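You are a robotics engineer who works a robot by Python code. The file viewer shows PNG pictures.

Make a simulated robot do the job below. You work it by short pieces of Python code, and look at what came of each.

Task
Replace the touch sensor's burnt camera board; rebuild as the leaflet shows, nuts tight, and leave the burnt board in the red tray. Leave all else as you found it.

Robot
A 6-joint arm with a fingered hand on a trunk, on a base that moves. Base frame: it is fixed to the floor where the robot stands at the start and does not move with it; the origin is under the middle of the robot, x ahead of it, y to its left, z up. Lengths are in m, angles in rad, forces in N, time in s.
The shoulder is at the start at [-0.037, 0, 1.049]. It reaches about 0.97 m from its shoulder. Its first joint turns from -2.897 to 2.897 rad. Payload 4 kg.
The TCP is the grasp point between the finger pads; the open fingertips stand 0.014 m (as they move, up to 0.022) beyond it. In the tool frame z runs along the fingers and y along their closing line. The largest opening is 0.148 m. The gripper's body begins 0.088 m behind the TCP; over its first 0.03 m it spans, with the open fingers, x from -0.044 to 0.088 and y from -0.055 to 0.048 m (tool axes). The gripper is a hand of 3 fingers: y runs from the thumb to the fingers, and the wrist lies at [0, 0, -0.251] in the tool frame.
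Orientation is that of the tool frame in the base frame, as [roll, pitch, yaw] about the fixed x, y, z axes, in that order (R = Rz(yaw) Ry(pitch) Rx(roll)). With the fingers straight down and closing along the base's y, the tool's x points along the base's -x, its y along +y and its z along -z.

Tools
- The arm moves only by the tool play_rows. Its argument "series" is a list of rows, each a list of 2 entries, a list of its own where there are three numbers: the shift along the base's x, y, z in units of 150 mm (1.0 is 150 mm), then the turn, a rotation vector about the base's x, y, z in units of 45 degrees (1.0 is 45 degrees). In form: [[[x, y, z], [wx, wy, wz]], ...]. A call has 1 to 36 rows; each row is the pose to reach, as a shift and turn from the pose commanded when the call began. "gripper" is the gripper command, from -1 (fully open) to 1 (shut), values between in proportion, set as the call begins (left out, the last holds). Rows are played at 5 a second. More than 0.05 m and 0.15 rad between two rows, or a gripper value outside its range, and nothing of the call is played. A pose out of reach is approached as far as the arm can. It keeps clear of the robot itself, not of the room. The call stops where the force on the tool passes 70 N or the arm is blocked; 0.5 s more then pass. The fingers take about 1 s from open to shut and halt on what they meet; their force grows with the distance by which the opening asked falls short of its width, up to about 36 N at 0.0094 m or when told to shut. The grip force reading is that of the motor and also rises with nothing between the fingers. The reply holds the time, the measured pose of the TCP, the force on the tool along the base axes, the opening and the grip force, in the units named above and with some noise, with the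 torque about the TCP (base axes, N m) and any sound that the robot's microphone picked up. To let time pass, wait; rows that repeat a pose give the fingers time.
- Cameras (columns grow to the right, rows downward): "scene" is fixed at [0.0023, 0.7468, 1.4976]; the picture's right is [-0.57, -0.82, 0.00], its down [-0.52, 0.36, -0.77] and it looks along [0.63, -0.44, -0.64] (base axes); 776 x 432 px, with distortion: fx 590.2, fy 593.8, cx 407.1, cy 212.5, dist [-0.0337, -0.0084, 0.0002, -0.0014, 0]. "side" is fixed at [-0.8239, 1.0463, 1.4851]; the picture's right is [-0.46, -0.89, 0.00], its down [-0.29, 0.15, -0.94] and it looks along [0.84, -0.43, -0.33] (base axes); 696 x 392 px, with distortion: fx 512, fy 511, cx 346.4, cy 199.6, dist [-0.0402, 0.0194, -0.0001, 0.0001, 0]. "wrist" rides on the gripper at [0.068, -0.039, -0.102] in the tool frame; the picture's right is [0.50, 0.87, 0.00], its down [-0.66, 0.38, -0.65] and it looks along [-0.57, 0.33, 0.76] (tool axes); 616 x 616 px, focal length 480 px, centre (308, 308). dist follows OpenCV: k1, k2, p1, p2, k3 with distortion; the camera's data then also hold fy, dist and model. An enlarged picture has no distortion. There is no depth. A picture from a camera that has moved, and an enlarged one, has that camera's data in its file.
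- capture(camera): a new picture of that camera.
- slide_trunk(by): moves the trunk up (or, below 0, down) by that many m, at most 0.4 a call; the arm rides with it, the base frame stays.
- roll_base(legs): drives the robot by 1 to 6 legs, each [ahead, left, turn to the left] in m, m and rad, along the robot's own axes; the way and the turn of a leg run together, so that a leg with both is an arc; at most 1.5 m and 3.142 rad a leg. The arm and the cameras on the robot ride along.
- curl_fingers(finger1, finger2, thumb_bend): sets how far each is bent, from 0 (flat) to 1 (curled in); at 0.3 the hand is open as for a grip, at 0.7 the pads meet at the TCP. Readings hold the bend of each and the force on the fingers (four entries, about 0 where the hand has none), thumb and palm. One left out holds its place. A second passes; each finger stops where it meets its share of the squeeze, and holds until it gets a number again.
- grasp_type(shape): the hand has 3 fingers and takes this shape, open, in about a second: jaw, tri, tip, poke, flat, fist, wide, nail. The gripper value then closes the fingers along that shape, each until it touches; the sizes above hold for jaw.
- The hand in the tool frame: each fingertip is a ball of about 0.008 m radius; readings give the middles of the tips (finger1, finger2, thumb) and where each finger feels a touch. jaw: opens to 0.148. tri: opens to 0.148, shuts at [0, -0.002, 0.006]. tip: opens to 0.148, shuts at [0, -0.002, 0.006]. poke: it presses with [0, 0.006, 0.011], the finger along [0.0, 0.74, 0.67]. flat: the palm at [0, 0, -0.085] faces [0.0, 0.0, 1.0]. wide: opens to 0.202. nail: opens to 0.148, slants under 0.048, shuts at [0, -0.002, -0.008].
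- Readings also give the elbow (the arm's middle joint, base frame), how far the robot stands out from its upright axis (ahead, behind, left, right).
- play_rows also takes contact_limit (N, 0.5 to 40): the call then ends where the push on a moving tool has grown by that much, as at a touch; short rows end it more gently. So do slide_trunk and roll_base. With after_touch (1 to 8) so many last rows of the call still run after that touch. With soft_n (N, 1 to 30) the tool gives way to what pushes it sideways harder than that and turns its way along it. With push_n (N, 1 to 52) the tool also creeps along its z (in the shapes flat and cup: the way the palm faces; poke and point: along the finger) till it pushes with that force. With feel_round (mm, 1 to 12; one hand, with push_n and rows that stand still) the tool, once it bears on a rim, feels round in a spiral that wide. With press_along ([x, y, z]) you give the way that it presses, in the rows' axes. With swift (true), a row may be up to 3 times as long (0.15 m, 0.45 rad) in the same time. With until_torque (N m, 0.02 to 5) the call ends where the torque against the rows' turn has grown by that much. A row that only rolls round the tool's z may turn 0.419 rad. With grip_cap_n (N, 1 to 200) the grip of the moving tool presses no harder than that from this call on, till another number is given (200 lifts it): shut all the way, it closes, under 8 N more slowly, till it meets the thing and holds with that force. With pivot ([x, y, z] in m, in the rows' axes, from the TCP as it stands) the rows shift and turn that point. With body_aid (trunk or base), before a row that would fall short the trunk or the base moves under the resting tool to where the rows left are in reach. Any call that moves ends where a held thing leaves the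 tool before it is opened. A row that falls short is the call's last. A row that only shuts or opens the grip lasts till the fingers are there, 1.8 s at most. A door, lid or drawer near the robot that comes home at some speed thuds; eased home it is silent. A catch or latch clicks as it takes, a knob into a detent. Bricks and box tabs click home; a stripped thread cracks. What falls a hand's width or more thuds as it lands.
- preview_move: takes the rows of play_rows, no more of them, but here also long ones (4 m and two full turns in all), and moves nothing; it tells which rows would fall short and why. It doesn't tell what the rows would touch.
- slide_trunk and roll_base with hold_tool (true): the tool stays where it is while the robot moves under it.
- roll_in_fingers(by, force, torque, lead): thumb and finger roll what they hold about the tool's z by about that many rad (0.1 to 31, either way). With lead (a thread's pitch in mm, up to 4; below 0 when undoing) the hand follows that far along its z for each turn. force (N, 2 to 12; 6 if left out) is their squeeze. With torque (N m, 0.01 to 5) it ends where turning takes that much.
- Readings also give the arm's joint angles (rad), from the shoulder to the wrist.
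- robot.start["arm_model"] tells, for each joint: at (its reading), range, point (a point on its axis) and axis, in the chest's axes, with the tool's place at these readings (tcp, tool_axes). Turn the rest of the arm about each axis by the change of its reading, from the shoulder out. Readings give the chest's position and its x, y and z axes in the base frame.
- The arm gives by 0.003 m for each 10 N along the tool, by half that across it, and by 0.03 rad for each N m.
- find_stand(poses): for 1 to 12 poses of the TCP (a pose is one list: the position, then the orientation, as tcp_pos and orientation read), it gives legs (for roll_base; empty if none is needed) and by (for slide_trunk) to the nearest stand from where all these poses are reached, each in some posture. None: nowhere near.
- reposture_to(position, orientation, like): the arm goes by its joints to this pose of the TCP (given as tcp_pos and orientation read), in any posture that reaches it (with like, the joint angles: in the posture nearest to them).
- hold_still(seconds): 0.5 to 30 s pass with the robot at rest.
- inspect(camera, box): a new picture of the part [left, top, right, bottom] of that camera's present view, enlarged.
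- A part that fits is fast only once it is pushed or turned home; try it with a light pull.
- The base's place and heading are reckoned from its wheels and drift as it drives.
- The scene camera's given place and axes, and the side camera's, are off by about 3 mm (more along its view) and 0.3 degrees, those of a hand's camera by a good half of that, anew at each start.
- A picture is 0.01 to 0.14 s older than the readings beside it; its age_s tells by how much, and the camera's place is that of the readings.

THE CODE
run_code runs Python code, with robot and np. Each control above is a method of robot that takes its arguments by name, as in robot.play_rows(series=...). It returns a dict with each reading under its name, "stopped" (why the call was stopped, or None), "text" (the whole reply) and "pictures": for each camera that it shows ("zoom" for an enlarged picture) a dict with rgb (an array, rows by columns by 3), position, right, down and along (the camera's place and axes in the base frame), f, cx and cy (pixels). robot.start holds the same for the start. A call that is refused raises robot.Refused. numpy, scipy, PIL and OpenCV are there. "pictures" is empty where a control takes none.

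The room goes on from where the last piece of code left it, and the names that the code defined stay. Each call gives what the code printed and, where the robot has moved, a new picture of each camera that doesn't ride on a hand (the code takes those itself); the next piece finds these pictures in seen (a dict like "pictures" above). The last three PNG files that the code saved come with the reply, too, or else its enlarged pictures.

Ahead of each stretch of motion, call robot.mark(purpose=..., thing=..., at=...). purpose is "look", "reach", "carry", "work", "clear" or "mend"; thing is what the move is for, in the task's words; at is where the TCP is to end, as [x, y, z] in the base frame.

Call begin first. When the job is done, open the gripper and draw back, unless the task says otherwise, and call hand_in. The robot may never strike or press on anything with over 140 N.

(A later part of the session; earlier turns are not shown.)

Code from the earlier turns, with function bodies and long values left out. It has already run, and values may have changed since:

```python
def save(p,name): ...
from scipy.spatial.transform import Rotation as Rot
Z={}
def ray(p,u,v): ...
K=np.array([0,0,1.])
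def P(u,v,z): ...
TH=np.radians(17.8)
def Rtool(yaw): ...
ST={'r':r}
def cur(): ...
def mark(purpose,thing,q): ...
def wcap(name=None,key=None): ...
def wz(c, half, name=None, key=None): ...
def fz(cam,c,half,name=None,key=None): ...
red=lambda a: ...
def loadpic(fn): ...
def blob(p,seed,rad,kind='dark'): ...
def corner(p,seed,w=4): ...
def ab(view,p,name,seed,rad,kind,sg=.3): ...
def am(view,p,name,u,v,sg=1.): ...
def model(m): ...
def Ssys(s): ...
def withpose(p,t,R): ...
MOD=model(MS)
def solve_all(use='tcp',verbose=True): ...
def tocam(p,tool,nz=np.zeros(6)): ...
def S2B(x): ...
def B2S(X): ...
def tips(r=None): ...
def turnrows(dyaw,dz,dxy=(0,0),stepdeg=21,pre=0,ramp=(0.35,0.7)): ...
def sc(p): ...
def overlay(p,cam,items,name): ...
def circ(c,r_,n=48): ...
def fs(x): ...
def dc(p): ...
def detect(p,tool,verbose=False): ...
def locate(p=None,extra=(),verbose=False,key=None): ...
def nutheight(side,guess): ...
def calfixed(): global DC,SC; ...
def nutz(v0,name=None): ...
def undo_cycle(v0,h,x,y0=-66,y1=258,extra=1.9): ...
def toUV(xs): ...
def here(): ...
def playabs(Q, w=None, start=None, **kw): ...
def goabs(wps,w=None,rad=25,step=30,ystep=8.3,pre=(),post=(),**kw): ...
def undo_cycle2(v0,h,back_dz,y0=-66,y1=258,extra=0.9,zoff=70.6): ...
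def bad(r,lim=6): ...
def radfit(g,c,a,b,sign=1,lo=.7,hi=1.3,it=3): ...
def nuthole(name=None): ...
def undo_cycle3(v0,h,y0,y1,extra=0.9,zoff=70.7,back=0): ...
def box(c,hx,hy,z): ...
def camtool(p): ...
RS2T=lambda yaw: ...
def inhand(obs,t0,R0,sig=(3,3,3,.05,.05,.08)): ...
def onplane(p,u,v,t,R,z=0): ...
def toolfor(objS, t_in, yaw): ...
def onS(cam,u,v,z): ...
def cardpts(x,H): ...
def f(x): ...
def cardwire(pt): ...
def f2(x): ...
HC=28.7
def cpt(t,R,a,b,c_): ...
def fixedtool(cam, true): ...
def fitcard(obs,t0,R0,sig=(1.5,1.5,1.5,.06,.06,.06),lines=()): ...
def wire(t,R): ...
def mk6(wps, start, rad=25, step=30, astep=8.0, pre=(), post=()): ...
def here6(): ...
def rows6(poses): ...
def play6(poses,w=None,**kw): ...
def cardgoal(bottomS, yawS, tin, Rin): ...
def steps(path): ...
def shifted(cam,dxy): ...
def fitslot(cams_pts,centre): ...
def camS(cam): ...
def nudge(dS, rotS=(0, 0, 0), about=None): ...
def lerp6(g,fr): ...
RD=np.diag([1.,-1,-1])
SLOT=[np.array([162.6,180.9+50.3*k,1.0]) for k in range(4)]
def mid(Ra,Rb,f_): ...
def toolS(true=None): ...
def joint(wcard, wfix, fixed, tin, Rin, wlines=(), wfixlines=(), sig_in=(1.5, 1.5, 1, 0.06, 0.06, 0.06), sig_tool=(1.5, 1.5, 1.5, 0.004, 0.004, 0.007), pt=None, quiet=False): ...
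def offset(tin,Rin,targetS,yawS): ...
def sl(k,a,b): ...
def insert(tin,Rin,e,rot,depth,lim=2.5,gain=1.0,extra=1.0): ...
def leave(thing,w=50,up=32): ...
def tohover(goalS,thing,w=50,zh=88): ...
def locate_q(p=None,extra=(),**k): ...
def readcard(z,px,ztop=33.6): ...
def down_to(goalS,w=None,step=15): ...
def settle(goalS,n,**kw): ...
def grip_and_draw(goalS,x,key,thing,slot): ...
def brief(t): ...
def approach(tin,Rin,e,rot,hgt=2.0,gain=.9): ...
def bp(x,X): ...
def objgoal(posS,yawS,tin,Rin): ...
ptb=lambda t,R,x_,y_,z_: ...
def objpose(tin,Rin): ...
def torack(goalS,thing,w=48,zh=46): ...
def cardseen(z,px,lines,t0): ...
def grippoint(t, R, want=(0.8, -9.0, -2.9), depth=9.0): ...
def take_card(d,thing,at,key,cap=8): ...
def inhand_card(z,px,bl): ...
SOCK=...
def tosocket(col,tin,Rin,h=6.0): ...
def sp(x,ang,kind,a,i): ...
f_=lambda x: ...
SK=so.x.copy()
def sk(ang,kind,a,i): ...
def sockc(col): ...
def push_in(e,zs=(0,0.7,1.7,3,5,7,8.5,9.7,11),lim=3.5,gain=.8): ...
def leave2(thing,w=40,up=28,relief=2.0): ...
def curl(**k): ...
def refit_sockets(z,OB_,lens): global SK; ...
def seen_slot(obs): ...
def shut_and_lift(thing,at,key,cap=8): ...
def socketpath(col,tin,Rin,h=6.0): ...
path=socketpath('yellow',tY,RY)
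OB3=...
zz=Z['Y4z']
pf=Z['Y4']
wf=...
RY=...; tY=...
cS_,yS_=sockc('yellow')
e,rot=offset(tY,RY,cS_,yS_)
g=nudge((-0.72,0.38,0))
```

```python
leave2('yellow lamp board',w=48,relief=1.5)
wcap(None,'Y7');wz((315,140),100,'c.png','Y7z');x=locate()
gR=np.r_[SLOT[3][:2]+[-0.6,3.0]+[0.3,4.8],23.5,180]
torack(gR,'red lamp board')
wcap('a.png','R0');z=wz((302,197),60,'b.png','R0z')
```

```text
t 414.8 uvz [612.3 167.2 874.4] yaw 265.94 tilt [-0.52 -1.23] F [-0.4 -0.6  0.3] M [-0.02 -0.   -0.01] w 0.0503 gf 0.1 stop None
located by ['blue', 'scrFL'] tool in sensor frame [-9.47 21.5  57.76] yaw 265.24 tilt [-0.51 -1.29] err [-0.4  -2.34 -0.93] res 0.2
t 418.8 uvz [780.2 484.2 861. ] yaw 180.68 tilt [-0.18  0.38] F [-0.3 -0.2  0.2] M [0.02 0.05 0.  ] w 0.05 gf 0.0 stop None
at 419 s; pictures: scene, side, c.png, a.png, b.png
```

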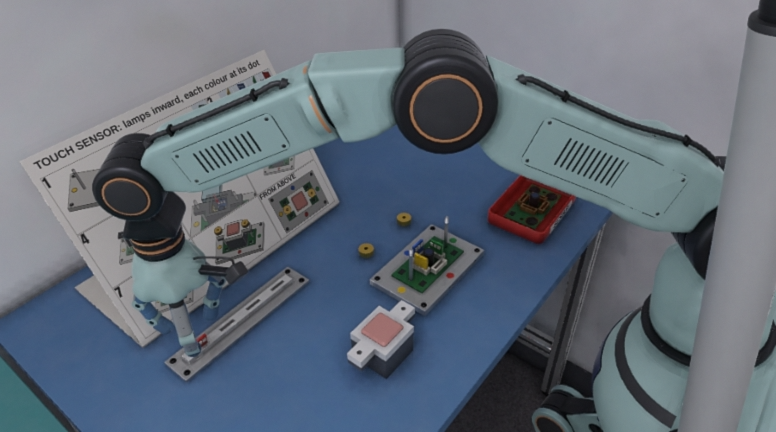

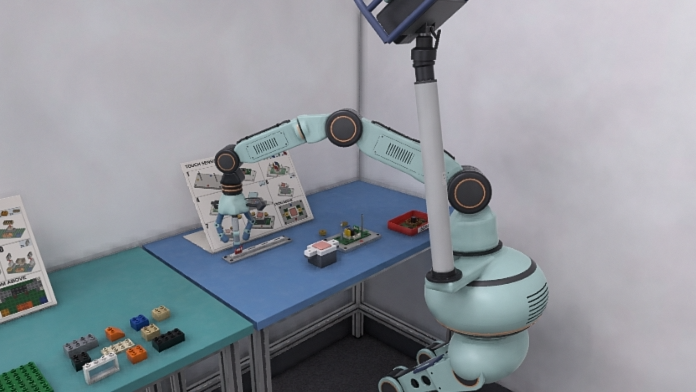

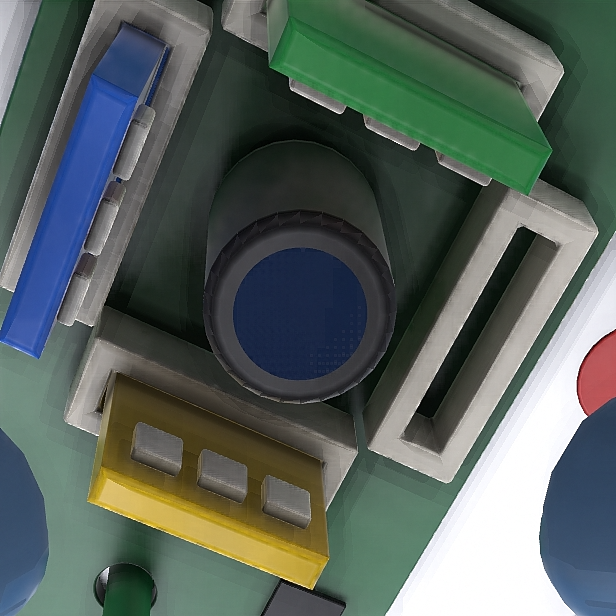

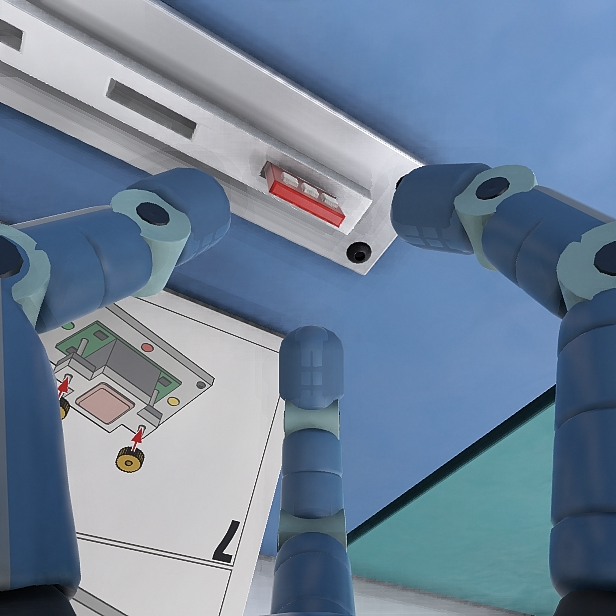

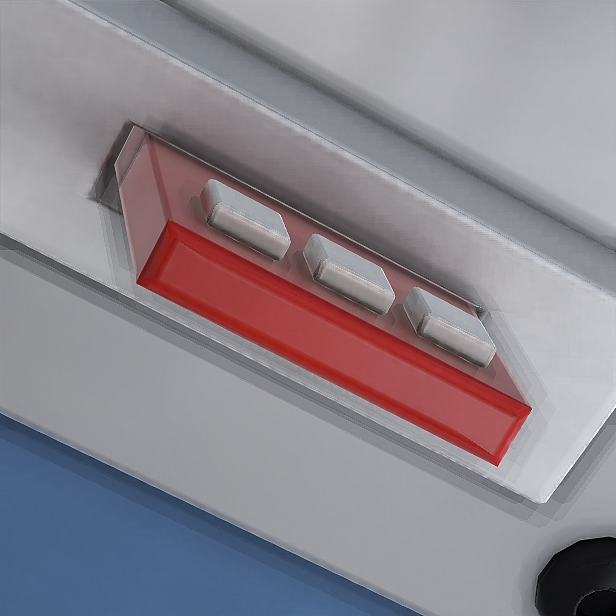

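```python
zz,pf=Z['R0z'],Z['R0']
seen_slot([(zz,sl(3,-1,-1),131,122,2),(zz,sl(3,-1,1),485,308,2),(zz,sl(3,1,-1),93,197,3),(pf,sl(2,-1,-1),112,77,1),(pf,sl(2,-1,1),197,122,1),(pf,sl(2,1,1),191,138,1),(pf,sl(2,1,-1),106,95,1)])
cw=camtool(zz)
t_,R_=fitcard([(cw,X,u,v,1.5) for X,(u,v) in zip(((-1,1,0),(-1,-1,0),(1,-1,0),(1,1,0)),[(136,281),(498,467),(532,407),(169,219)])],np.array([7,-5,22.]),Rot.from_euler('y',-12,degrees=True).as_matrix()@RD,sig=(4,4,1,.1,.2,.05),lines=[(cw,(1,1,0),(1,1,1),149,136,1.5),(cw,(1,-1,0),(1,-1,1),482,312,1.5)])
tt,RT=toolS();print('top',tt+RT@t_-SLOT[3],'foot',tt+RT@cpt(t_,R_,0,0,1)-SLOT[3])
d=np.array([SLOT[3][0]-0.2-tt[0],SLOT[3][1]+4.7-tt[1],-(t_[2]-0.3)]);print(d)
g=nudge(d);p0,R0_=here6()
r=play6(mk6([(np.r_[g[0][:2],p0[2]-10],R0_),g],(p0,R0_),rad=8,step=12))
wcap('a.png','R1');z=wz((300,235),70,'b.png','R1z')
```

```text
tool [162.26 336.38  46.02] err [-1.01 -2.02  0.73] [ 1.5 -0.3 -0.3  0.1  0.  -0.2 -0.6 -0.1 -0.3  0.3 -1.2  0.6  0.1  0.2]
card top centre [ 6.15 -5.13 21.81] moved [-0.85 -0.13 -0.19] turned deg [1.6 0.3 0.5] sd [0.29 0.16 0.62] [1.  0.9 0.6] 
 res [-0.4  0.8 -0.4 -0.9  0.8  0.4  0.1 -0.4 -0.5  0.4]
top [-6.5528 -0.4331 23.1977] foot [-0.8309 -1.0939 -4.9183]
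[  0.1437   0.1224 -21.5111]
t 419.8 uvz [779.9 484.8 840.8] yaw 180.68 tilt [-0.18  0.38] F [-0.1 -0.1 -1.2] M [-0.01  0.    0.01] w 0.05 gf 0.0 stop None
at 420 s; pictures: scene, side, a.png, b.png
```

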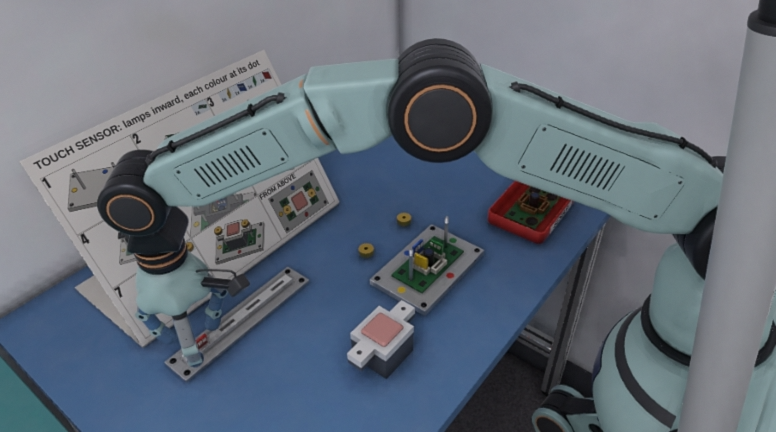

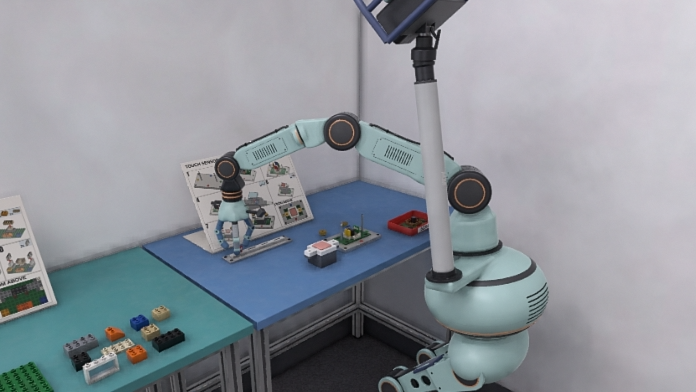

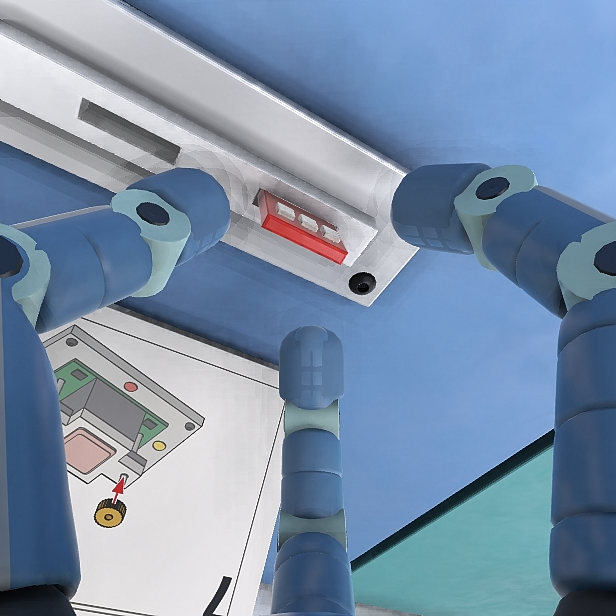

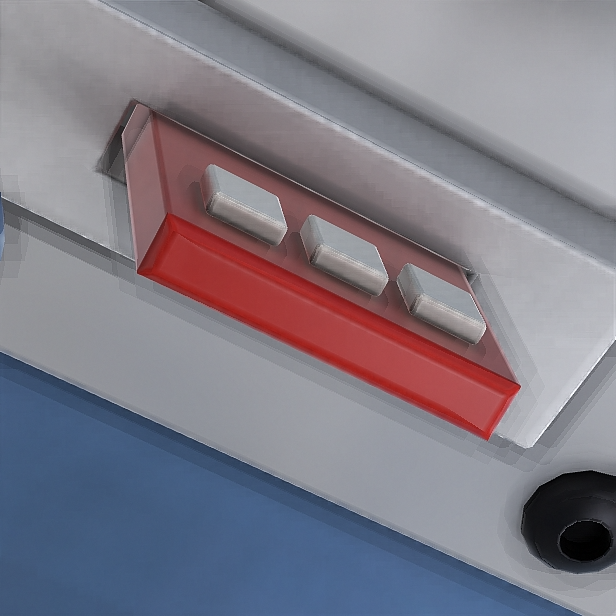

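```python
zz,pf=Z['R1z'],Z['R1']
seen_slot([(zz,sl(3,-1,-1),136,99,2),(zz,sl(3,-1,1),478,274,2),(zz,sl(3,1,-1),98,170,3),(pf,sl(2,-1,-1),83,97,1),(pf,sl(2,-1,1),181,147,1),(pf,sl(2,1,-1),78,117,1)])
cw=camtool(zz)
t_,R_=fitcard([(cw,X,u,v,1.5) for X,(u,v) in zip(((-1,1,0),(-1,-1,0),(1,-1,0),(1,1,0)),[(137,273),(488,441),(521,387),(169,213)])],np.array([6,-5,1.]),Rot.from_euler('y',-12,degrees=True).as_matrix()@RD,sig=(4,4,1,.1,.2,.05),lines=[(cw,(1,1,0),(1,1,1),153,110,1.5),(cw,(1,-1,0),(1,-1,1),462,268,1.5)])
tt,RT=toolS();print('top',tt+RT@t_-SLOT[3],'tool rel slot',tt-SLOT[3])
```

```text
tool [162.82 337.45  25.03] err [-0.23 -1.54 -0.06] [ 1.5  1.1 -1.4 -0.9  0.8  0.1 -0.2 -0.1 -0.3 -0.3 -0.5  0.1]
card top centre [ 6.29 -5.84  2.03] moved [ 0.29 -0.84  1.03] turned deg [ 0.5 -1.2  0.2] sd [0.28 0.14 0.49] [0.8 0.8 0.5] 
 res [ 0.   0.  -0.3  0.3  0.4 -0.1 -0.  -0.2  0.2 -0.2]
top [-6.0864 -0.178  21.9975] tool rel slot [ 0.2163  5.6518 24.0345]
at 420 s; pictures: none, as the robot has not moved
```

```python
keep=ST['true'];curl(finger1=0.685,finger2=0.69);ST['true']=keep
g=nudge((-0.1,-0.8,-1.7));r=play6([g]*6);tips()
wcap('a.png','R2');z=wz((300,235),70,'b.png','R2z')
```

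```text
t 421.1 uvz [779.9 484.8 841.1] yaw 180.68 tilt [-0.18  0.38] F [ 0.6  0.1 -0.9] M [-0.01  0.    0.03] w 0.0345 gf 0.0 stop None
[0.6, 0.6, 0.56]
tips [[20.1, 11.7, 9.5], [-21.9, 13.1, 8.7], [-0.5, -32.1, 5.0]] centre [-1.48 -4.9 ] in uv [ 1.53 -4.88] r 27.22 forces [0.1, 0.0, 0.0, 0.1, 0.0, 0.0] touch None
t 422.8 uvz [779.4 485.6 838.2] yaw 180.68 tilt [-0.18  0.38] F [ 0.2  0.  -0.3] M [-0.03 -0.    0.01] w 0.0243 gf 1.1 stop None
    ['mean force: [0.15, -0.08, 0.01]']
tips [[10.8, 5.8, 6.5], [-8.1, 5.1, 5.9], [-0.5, -32.1, 5.0]] centre [  2.   -12.21] in uv [ -1.86 -12.23] r 20.04 forces [1.0, 1.0, 0.0, 0.1, 0.1, 0.0] touch [[0.0036, 0.0028, 0.005], [-0.0014, 0.0056, 0.0057], None]
at 423 s; pictures: scene, side, a.png, b.png
```

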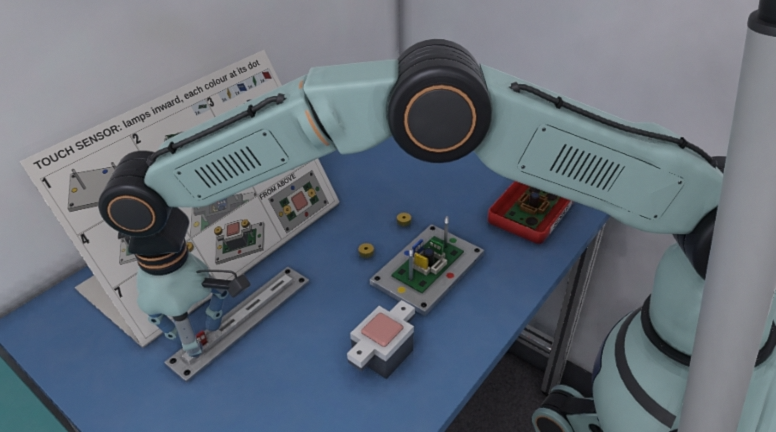

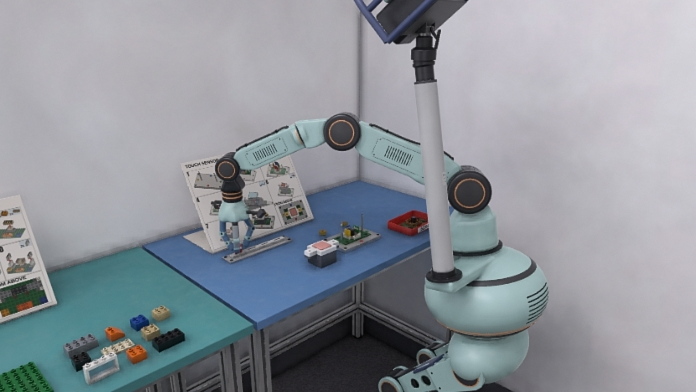

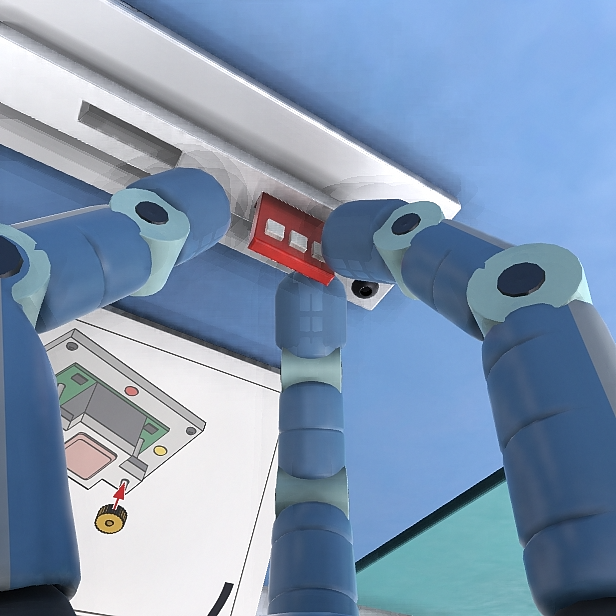

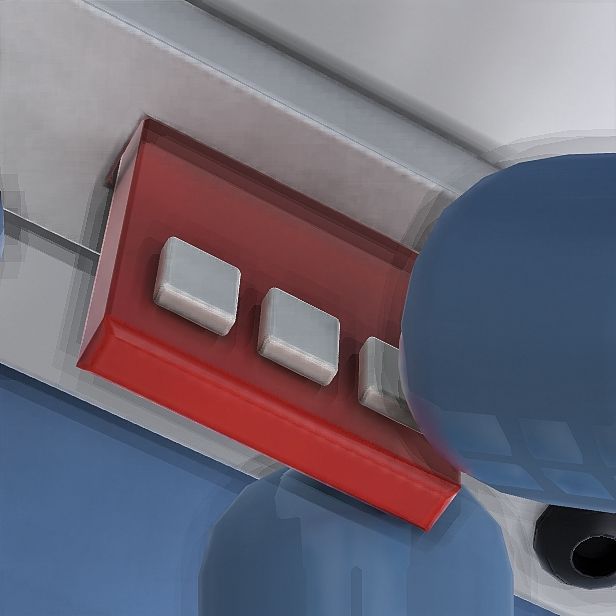

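```python
t_,R_=cardseen(Z['R2z'],[(77,365),(427,532),(462,487),(107,316)],[(146,123)],(0.5,-5.5,-0.5))
p0,R0_=here6();r=play6([(p0,R0_)]*7,w=0,grip_cap_n=8);tips();T=np.array(r['fingertips'])*1000
if min(r['finger forces'][i] for i in(0,1,4))>2 and not bad(r,3) and abs(T[0,0]+T[1,0])<4.5:
    mark('carry','red lamp board: into the socket at the red dot',toUV([-21,-5.5,35,0]));r=play6([(p0+[0,0,dz],R0_) for dz in (0.7,2.5,5,9,15)]);tips()
else: print('CHECK')
wcap('a.png','R3');z=wz((300,235),70,'b.png','R3z')
```

```text
card top centre [ 0.16 -6.49 -0.66] moved [-0.34 -0.99 -0.16] turned deg [-1.1  1.2 -0. ] sd [0.27 0.13 0.42] [0.6 1.8 0.4] 
 res [ 0.1  0.4  0.1 -0.3 -0.2  0.2  0.  -0.4 -0. ]
t 425.2 uvz [779.4 485.6 838.2] yaw 180.68 tilt [-0.18  0.38] F [ 0.4  0.4 -0.8] M [-0.03  0.02 -0.02] w 0.0178 gf 7.3 stop None
    ['mean force: [-0.27, -0.1, -0.08]']
tips [[9.0, 5.3, 3.9], [-6.7, 3.5, 4.6], [-0.3, -21.8, 5.6]] centre [ 2.53 -7.62] in uv [-2.44 -7.65] r 14.45 forces [7.0, 6.7, 0.0, 0.0, 5.3, 0.1] touch [[0.0043, 0.0042, 0.006], [-0.0022, 0.0036, 0.0052], [0.0001, -0.0165, 0.0046]]
t 426.6 uvz [781.3 484.5 855.7] yaw 180.68 tilt [-0.12  0.49] F [0.2 0.2 0.2] M [0.01 0.03 0.01] w 0.0178 gf 7.8 stop None
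tips [[9.0, 5.3, 3.9], [-7.9, 5.2, 4.8], [-0.3, -20.8, 4.6]] centre [ 0.62 -6.42] in uv [-0.54 -6.43] r 14.41 forces [6.9, 7.2, 0.1, 0.0, 4.8, 0.0] touch [[0.0037, 0.005, 0.0074], [-0.0016, 0.0049, 0.0055], [0.0007, -0.0149, 0.005]]
at 427 s; pictures: scene, side, a.png, b.png
```

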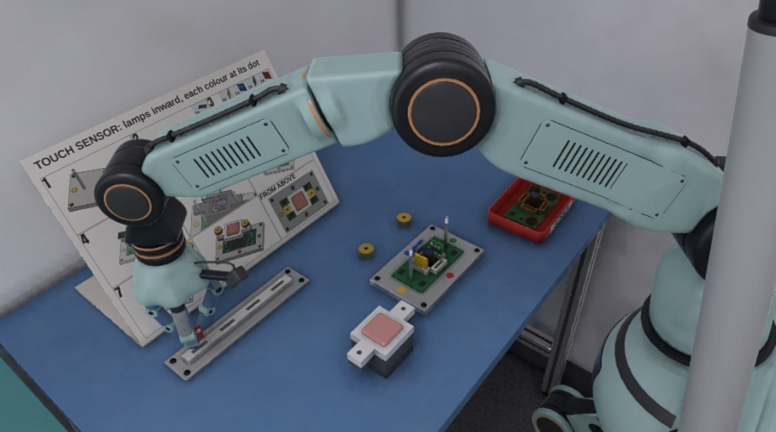

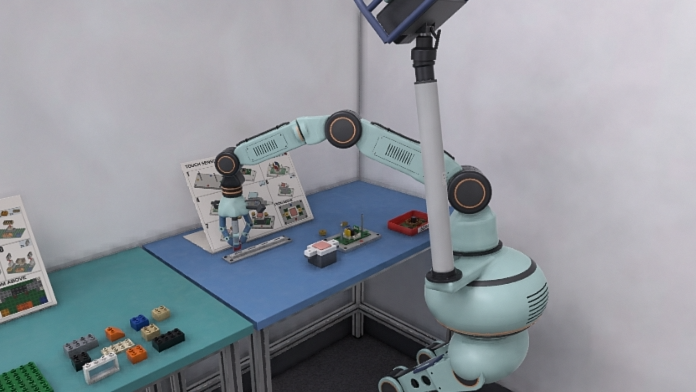

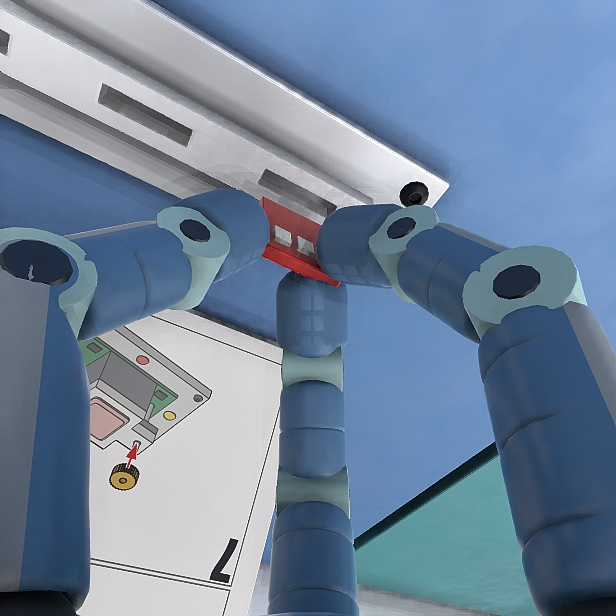

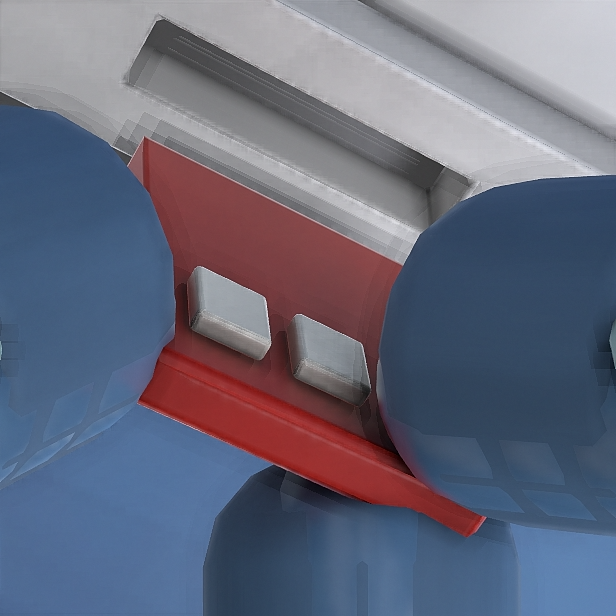

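```python
# lamp front-face corners, learnt from the last good picture
cw2=camtool(Z['R2z'])
def oncard(cam,t,R,u,v,xl):
    o,d=ray(cam,u+.5,v+.5);o=R.T@(o-t);d=R.T@d;return o+d*(xl-o[0])/d[0]
for u,v in ((172,236),(241,270),(236,310),(161,283),(273,287),(340,320),(337,361),(266,333)): print(oncard(cw2,t_,R_,u,v,4.0).round(2))
wz((285,245),40,'a.png','R3y');save(Z['R2z'],'b.png');fz('side',(781,480,845),14,'c.png','R3d')
```

```text
[ 4.    9.54 -7.85]
[ 4.    4.88 -7.93]
[ 4.   4.9 -3.5]
[ 4.    9.72 -2.49]
[ 4.    2.68 -7.83]
[ 4.   -2.   -7.91]
[ 4.   -1.94 -3.41]
[ 4.    2.84 -2.68]
at 427 s; pictures: a.png, b.png, c.png
```

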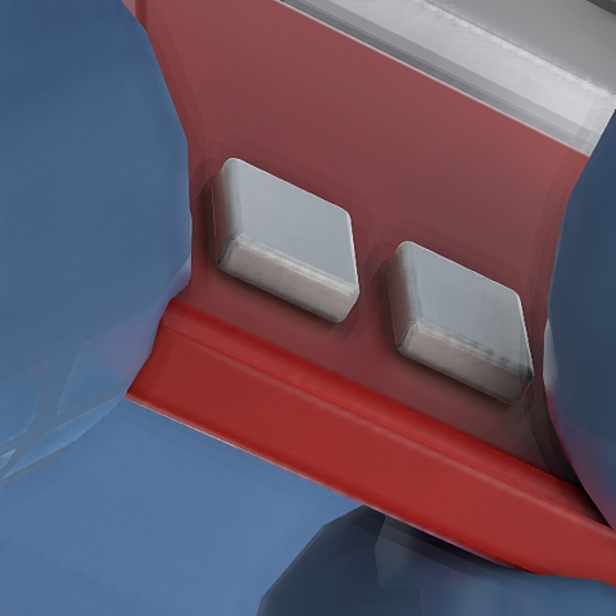

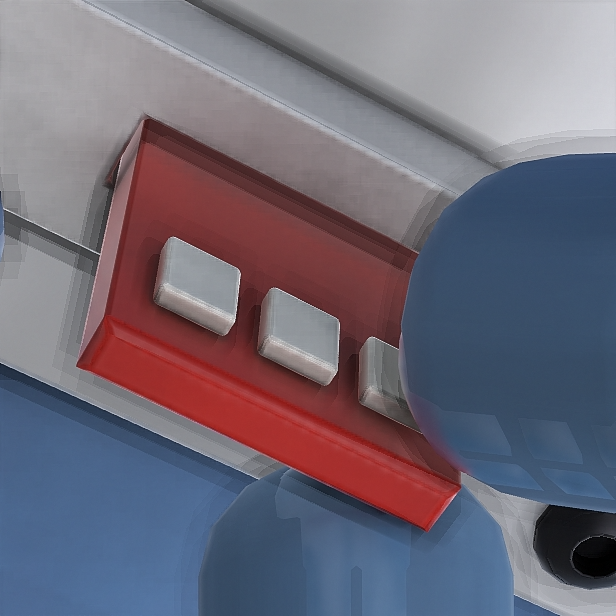

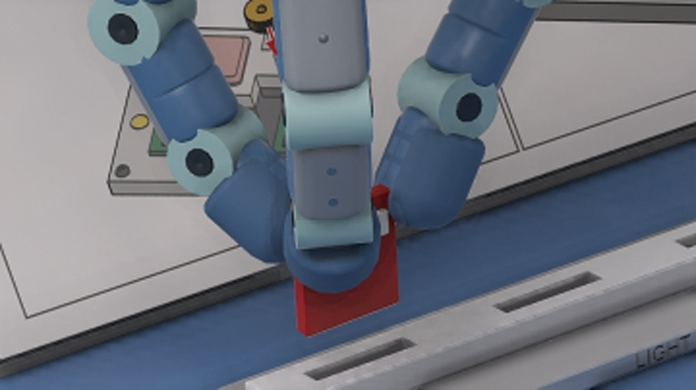

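```python
zz,pf=Z['R3z'],Z['R3'];ST['true']=cur()
LED=lambda y_,d_:(2,y_/11.9,d_/HC)
tR,RR_=joint([(zz,(-1,1,0),137,402,2),(zz,(-1,-1,0),468,537,1.5),(zz,(1,1,1),145,137,1.5),(zz,LED(9.54,7.87),198,266,2),(zz,LED(4.88,7.9),266,296,2),(zz,LED(2.68,7.87),298,313,2),(zz,LED(-2,7.9),363,343,2),(zz,LED(4.9,3.5),271,342,2)],
 [(zz,sl(3,-1,-1),160,16,2),(zz,sl(3,-1,1),474,180,2),(zz,sl(3,1,-1),123,83,2),(pf,sl(2,-1,-1),104,83,1),(pf,sl(2,-1,1),193,131,1),(pf,sl(2,1,1),187,146,1),(pf,sl(2,1,-1),98,102,1)],
 [(camS(dc(Z['R3d'])),[(sl(3,-1,1),315,381),(sl(3,1,1),305,373),(sl(3,-1,-1),415,345),(sl(3,1,-1),405,338),(sl(2,-1,1),507,311),(sl(2,-1,-1),600,279),(sl(2,1,-1),590,272)],[((1,-1,1),307,336),((-1,-1,1),297,330),((1,1,1),399,302),((1,1,0),388,189)],1.5)],
 np.array([0.5,-3,-0.7]),RD,wlines=[(zz,(1,1,1),(1,-1,1),403,266,1.5),(zz,(1,1,0),(1,-1,0),162,347,2),(zz,(1,1,0),(1,-1,0),400,456,2)],sig_in=(2,2,2,.12,.12,.12),sig_tool=(2,3,2,.004,.004,.007))
print(tR,np.degrees(Rot.from_matrix(RR_@RD.T).as_rotvec()));ST['true']=cur()
BOFF=np.array([0.2,0.2,0.15])
g=cardgoal(SOCK['red'][0]+BOFF+[0,0,6],0,tR,RR_);print(g[0],np.degrees(Rot.from_matrix(g[1]@Rtool(0.8).T).as_rotvec()))
path=socketpath('red',tR,RR_,h=7);print(len(path),robot.preview_move(series=rows6(path))['text'])
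print(np.array([np.r_[B2S(P(*(p_[0]/1000))),np.degrees(np.arctan2(p_[1][1,0],p_[1][0,0])-TH)] for p_ in path]).round(0))
```

```text
tool err [-2.03 -2.28 -0.37] [-0.08  0.07  0.07] in-hand change [-1.07 -0.13  1.31] [ 3.1 -6.  -0.4] foot sd [0.24 0.19 0.27] 
 res [-6.5 -2.  -1.2  2.8 -1.7  0.8  1.1  1.8  0.8  1.8  0.4  0.5  0.5  0.   0.7 -3.8  3.1 -0.3  2.6  0.6  0.3 -1.1 -0.5  1.1 -0.3 -0.2  0.3 -0.5 -1.2 -1.4  0.5
  0.5  0.2 -0.2  0.2  1.4 -0.2 -1.8 -0.1  0.9  0.1 -2.3 -0.4  0.2  1.1  1.6 -0.3 -1.8 -0.6  0.2  1.2 -0.1  0.5 -0.9 -0.7  2.2 -0.2]
[-0.5687 -3.1325  0.6085] [ 3.0928 -6.0172 -0.3954]
[601.5725 140.3317 863.7889] [-1.0113 -6.6895 -0.3836]
29 every row is in reach
fingertips at the last pose, as now bent (base frame): [[0.539, 0.316, 0.86], [0.524, 0.311, 0.858], [0.523, 0.338, 0.857]]
[[ 164.  337.   52. -181.]
 [ 159.  329.   74. -185.]
 [ 156.  324.   78. -192.]
 [ 153.  317.   82.  160.]
 [ 148.  308.   85.  153.]
 [ 143.  300.   88.  146.]
 [ 139.  291.   91.  139.]
 [ 133.  281.   94.  131.]
 [ 126.  268.   96.  124.]
 [ 117.  250.   98.  117.]
 [ 106.  230.   99.  110.]
 [  95.  210.  100.  103.]
 [  84.  190.  101.   95.]
 [  73.  170.  102.   88.]
 [  62.  150.  103.   81.]
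 [  52.  130.  104.   74.]
 [  41.  110.  105.   67.]
 [  30.   90.  106.   59.]
 [  22.   75.  106.   52.]
 [  15.   62.  106.   45.]
 [   9.   52.  106.   38.]
 [   4.   41.  105.   31.]
 [  -2.   30.  105.   23.]
 [  -8.   20.  105.   16.]
 [ -13.   10.  104.    9.]
 [ -16.    4.  102.    1.]
 [ -20.   -3.   79.    1.]
 [ -20.   -3.   59.    1.]
 [ -20.   -3.   49.    1.]]
at 427 s; pictures: scene, side
```

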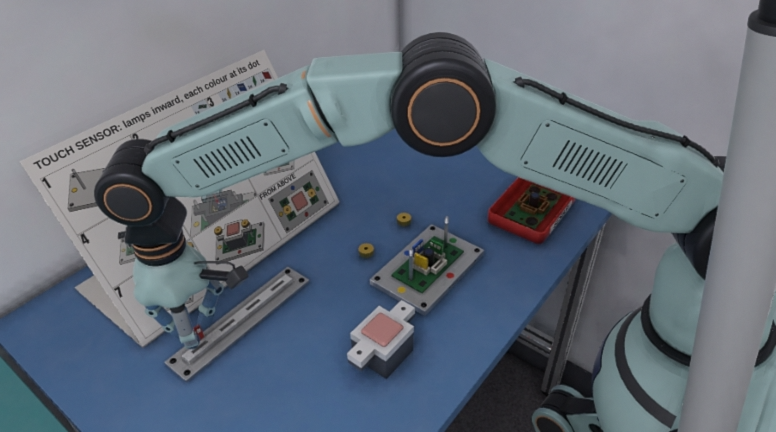

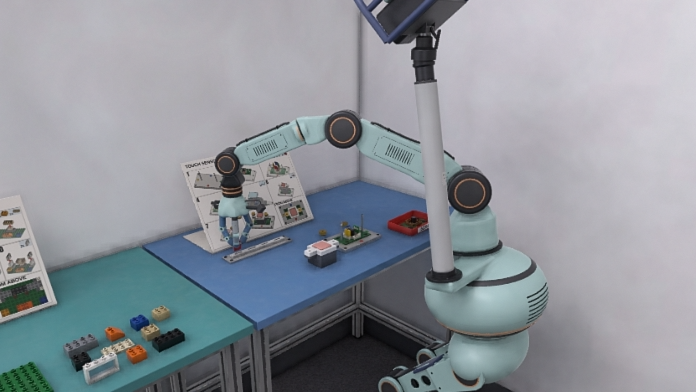

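```python
def socketpath(col,tin,Rin,h=6.0,zt=930):
    c,y=SOCK[col];g=cardgoal(c+BOFF+[0,0,h],y,tin,Rin);p0,R0_=here6();d=(g[0]-p0)[:2];d/=np.linalg.norm(d)
    Rm=lambda f_: Rot.from_rotvec(K*np.radians((y-180)*f_)).as_matrix()@mid(R0_,Rot.from_rotvec(K*np.radians(180-y)).as_matrix()@g[1],f_)
    return mk6([(p0+np.r_[d*5,35],Rm(.03)),(np.r_[p0[:2]+d*80,915],Rm(.26)),(np.r_[g[0][:2]-d*100,zt],Rm(.72)),(np.r_[g[0][:2],zt],Rm(.985)),(g[0]+[0,0,22],g[1]),g],(p0,R0_),rad=20,step=28,astep=7.6)
path=socketpath('red',tR,RR_,h=7.5);print(len(path),robot.preview_move(series=rows6(path))['text'].split('\n')[0])
r=play6(path);tips()
wcap(None,'R4');x=locate();wz((300,225),70,'b.png','R4z');z=wz((330,115),112,'a.png','R4k');fz('side',(600,143,840),12,'c.png','R4d')
```

```text
28 every row is in reach
t 432.5 uvz [599.8 141.5 861.7] yaw 0.48 tilt [ 5.91 -2.85] F [-0.4 -1.1 -0.9] M [0.02 0.02 0.  ] w 0.017 gf 8.0 stop None
tips [[9.6, 5.5, 4.5], [-7.9, 5.2, 4.8], [-0.3, -20.8, 4.6]] centre [ 1.05 -6.29] in uv [1.02 6.3 ] r 14.57 forces [8.0, 7.7, 0.0, 0.0, 2.9, 0.0] touch [[0.0033, 0.0046, 0.0063], [-0.0016, 0.0047, 0.0071], [0.0, -0.0153, 0.0064]]
located by ['scrFL', 'scrFR'] tool in sensor frame [-20.37  -3.4   47.48] yaw -0.01 tilt [ 5.93 -2.88] err [ 1.61 -1.7   1.49] res 0.4
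at 432 s; pictures: scene, side, b.png, a.png, c.png
```

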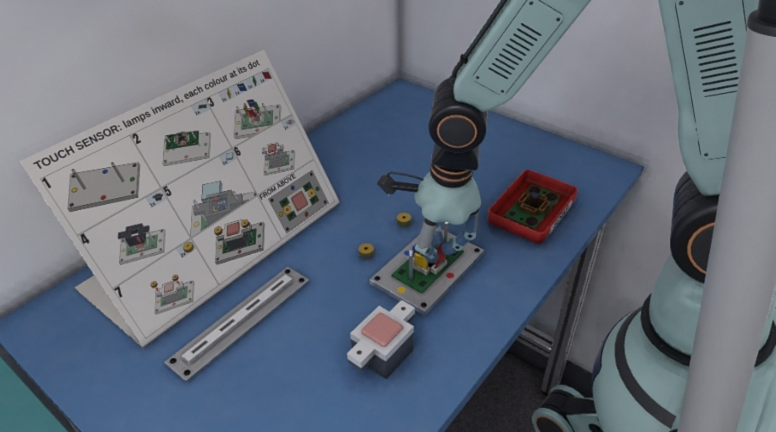

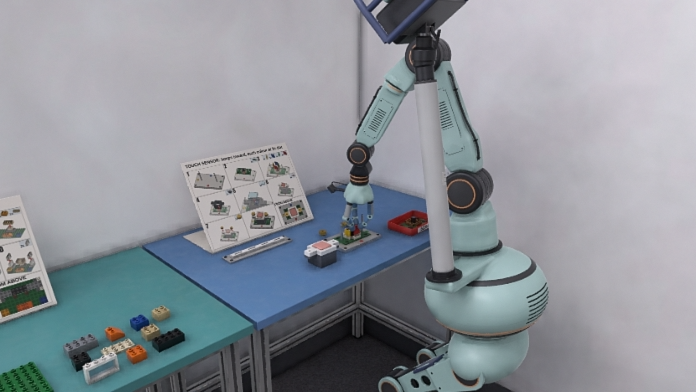

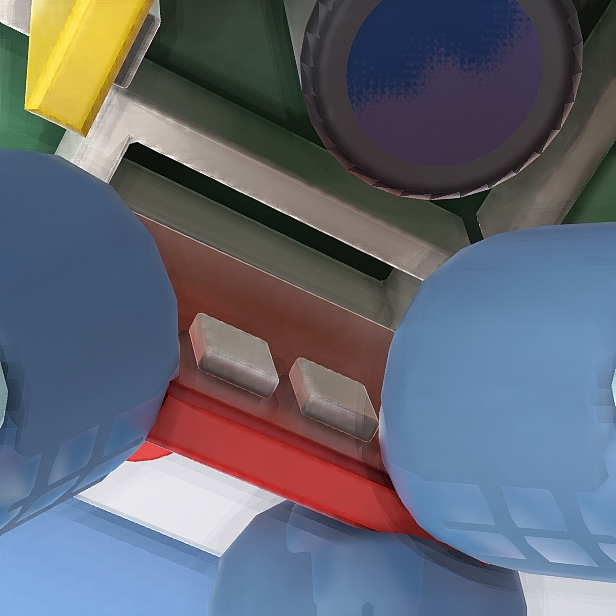

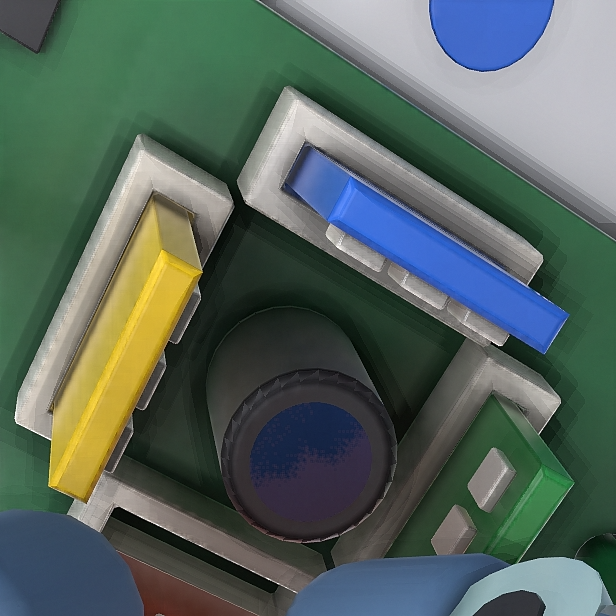

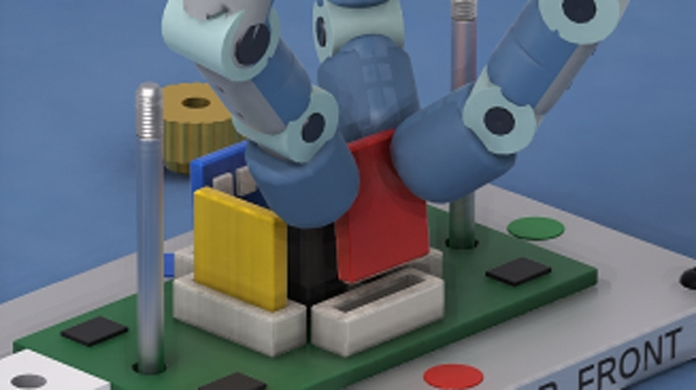

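```python
fz('scene',(600,143,840),18,'c.png','R4s')
OB4=[(0,'o',1,0,237,185),(0,'o',-1,1,543,260),(90,'o',-1,0,234,205),(90,'o',1,1,15,418),(270,'o',1,1,561,402),(180,'s',-1,0,114,503)]
refit_sockets(Z['R4k'],OB4,(311,461))
zz=Z['R4z'];pf=Z['R4']
wf=[(Z['R4k'],sk(*o[:4]),o[4],o[5],2) for o in OB4]+[(zz,sk(180,'s',-1,0),131,137,2),(Z['R4k'],(SK[0],SK[1],SK[9]),311,461,2)]+[(p_,MOD[n],u-.5,v-.5,sg) for p_,n,u,v,sg in detect(pf,pf['tool'])]
wc=[(zz,LED(9.54,7.87),201,313,2),(zz,LED(4.88,7.9),267,341,2),(zz,LED(2.68,7.87),301,357,2),(zz,LED(-2,7.9),367,386,2),(zz,LED(4.9,3.5),279,379,2),(zz,LED(-1.94,3.4),379,422,2)]
wl=[(zz,(1,1,1),(1,-1,1),135,213,1.5),(zz,(1,1,1),(1,-1,1),393,330,1.5),(zz,(1,1,0),(1,-1,0),171,379,3),(zz,(1,1,0),(1,-1,0),388,477,3),(zz,(-1,1,0),(-1,-1,0),146,440,1.5),(zz,(-1,1,0),(-1,-1,0),290,502,1.5)]
fx=[(camS(dc(Z['R4d'])),[(sk(180,'o',1,1),444,280),(sk(180,'o',-1,0),311,309),(sk(180,'s',-1,1),345,311),(sk(180,'s',1,1),426,280),((0,48,69),148,86)],[((-1,1,1),349,283),((1,1,1),338,277),((-1,-1,1),428,251)],2)]
keep=ST['true']
tR2,RR2=joint(wc,wf,fx,tR,RR_,wlines=wl,wfixlines=[(zz,sk(180,'s',-1,0),sk(180,'s',1,0),424,281,2)],sig_in=(2,2,2,.15,.15,.1))
print(tR2,np.degrees(Rot.from_matrix(RR2@RD.T).as_rotvec()))
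cS_,yS_=sockc('red');e,rot=offset(tR2,RR2,cS_,yS_)
```

```text
board at [ 0.07  0.3  -0.43] [ 9.3 14.6  0.7 -2.6 -0.  -1.5 -1.2  0.3 -0.1  0.5 -0.   0.7 -0.9 -0.3]
tool err [ 0.79 -0.83  0.86] [-0.06 -0.05  0.16] in-hand change [ 1.6  -0.12 -1.35] [ 0.9 -6.1  0.1] foot sd [0.16 0.32 0.34] 
 res [ 0.3 -0.2  1.2  0.9 -0.   0.1 -0.4  0.2  0.1 -3.5 -0.3 -2.7  0.8 -0.8 -0.9  0.4 -1.4 -0.3  4.7  7.3  0.2 -1.4 -0.  -0.8 -0.5  0.1 -0.2  0.1  0.   0.3 -0.5
  0.  -0.4 -0.3  0.2 -0.   0.2 -0.2 -0.4 -0.1 -0.1 -0.5  0.7 -0.  -1.1 -0.1  1.2 -0.3  0.6  0.6 -2.5  0.9 -0.9 -0.4  0.4  0.   0.5]
[ 1.0313 -3.2511 -0.7367] [  3.9888 -12.0965  -0.213 ]
foot rel. target [-1.55 -0.03  7.19] turned [1.03 6.14 0.38]
at 432 s; pictures: c.png
```

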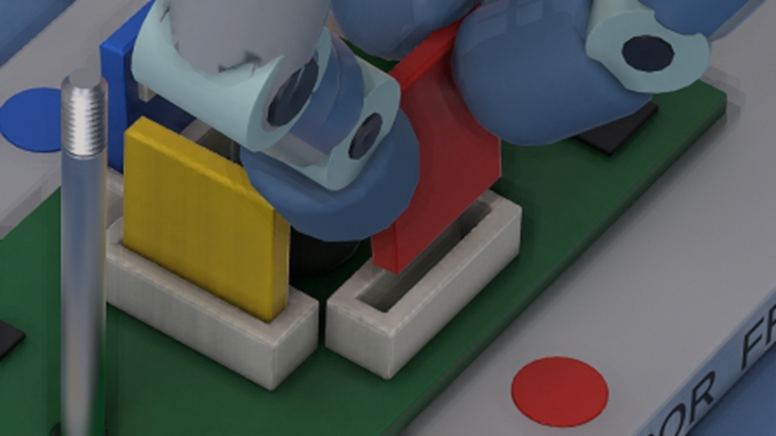

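```python
ST['true']=keep;OB4=OB4[1:];refit_sockets(Z['R4k'],OB4,(311,461))
wf=[(Z['R4k'],sk(*o[:4]),o[4],o[5],2) for o in OB4]+[(zz,sk(180,'s',-1,0),131,137,2),(Z['R4k'],(SK[0],SK[1],SK[9]),311,461,2)]+[(p_,MOD[n],u-.5,v-.5,sg) for p_,n,u,v,sg in detect(pf,pf['tool'])]
fx=[(camS(dc(Z['R4d'])),[(sk(180,'o',1,1),444,280),(sk(180,'o',-1,0),311,309),(sk(180,'s',-1,1),345,311),(sk(180,'s',1,1),426,280),((0,48,69),148,86)],[((-1,1,1),349,283),((1,1,1),338,277),((-1,-1,1),428,251)],2),
 (camS(sc(Z['R4s'])),[(sk(180,'o',-1,1),390,336),(sk(180,'o',-1,0),326,302),(sk(180,'o',1,1),522,207),(sk(180,'s',-1,1),386,313),(sk(180,'s',-1,0),355,298)],[((-1,1,1),397,274),((1,1,1),372,260),((-1,-1,1),502,174)],2)]
tR,RR_=joint(wc[:4],wf,fx,tR2,RR2,wlines=wl,wfixlines=[(zz,sk(180,'s',-1,0),sk(180,'s',1,0),424,281,2)],sig_in=(2,2,2,.15,.15,.1))
print(tR,np.degrees(Rot.from_matrix(RR_@RD.T).as_rotvec()))
cS_,yS_=sockc('red');e,rot=offset(tR,RR_,cS_,yS_)
bot=toolS()[1]@cpt(tR,RR_,0,0,1)
g=nudge((-e[0]*.95+.2,-e[1]*.9,2.4-e[2]),-rot,bot)
r=play6(lerp6(g,(.3,.65,.9,1)));tips()
wcap(None,'R5');x=locate();wz((300,225),70,'b.png','R5z');fz('side',(600,143,840),12,'c.png','R5d');fz('scene',(600,143,840),18,'a.png','R5s');offset(tR,RR_,cS_,yS_)
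```

```text
board at [ 0.04  0.25 -0.51] [ 1.  -1.8  0.5 -1.  -0.9  0.4  0.   1.3  0.1  0.9 -0.6  0.2]
tool err [ 0.77 -0.81  0.9 ] [-0.06 -0.07  0.17] in-hand change [ 0.14 -0.14 -0.14] [-0.6 -0.1 -0.3] foot sd [0.11 0.21 0.22] 
 res [ 0.  -0.7  1.1  0.5 -0.2 -0.3 -0.3 -0.1  0.7 -0.9 -0.5  0.6 -0.8  0.2  0.3 -1.   0.3 -0.5 -0.3  0.1 -0.2  0.5  0.1  0.3 -0.3  0.1 -0.3 -0.1  0.3 -0.1  0.1
 -0.3 -0.6 -0.1 -0.  -0.5  0.9 -0.1 -0.9 -0.1  1.4 -0.3  0.8  0.5 -2.3  1.  -0.9 -0.3  0.4 -0.  -0.1 -0.1 -0.2  0.3 -1.   0.7 -1.  -0.4  0.8 -0.4  0.4  0.5
 -0.   0.1 -0.3  0.2  1.4 -1.  -0.1]
[ 1.1672 -3.3934 -0.8791] [  3.3878 -12.2368  -0.4407]
foot rel. target [-1.47 -0.15  7.38] turned [0.42 6.26 0.65]
t 433.6 uvz [599.  141.8 858.1] yaw 0.25 tilt [12.16 -3.07] F [-0.2  0.4  0.5] M [0. 0. 0.] w 0.0172 gf 8.4 stop None
tips [[9.6, 5.5, 4.5], [-7.9, 5.2, 4.8], [-0.3, -20.8, 4.6]] centre [ 1.05 -6.29] in uv [1.07 6.29] r 14.57 forces [8.0, 7.7, 0.0, 0.0, 2.6, 0.0] touch [[0.0043, 0.0059, 0.0071], [-0.0009, 0.0051, 0.0076], [-0.0004, -0.0149, 0.0059]]
located by ['scrFL', 'scrFR', 'scrBR'] tool in sensor frame [-21.48  -2.63  42.99] yaw -0.48 tilt [12.22 -3.09] err [ 1.25 -1.19  0.6 ] res 0.2
foot rel. target [0.55 0.47 2.67] turned [ 0.23 -0.08  0.15]
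at 434 s; pictures: scene, side, b.png, c.png, a.png
```

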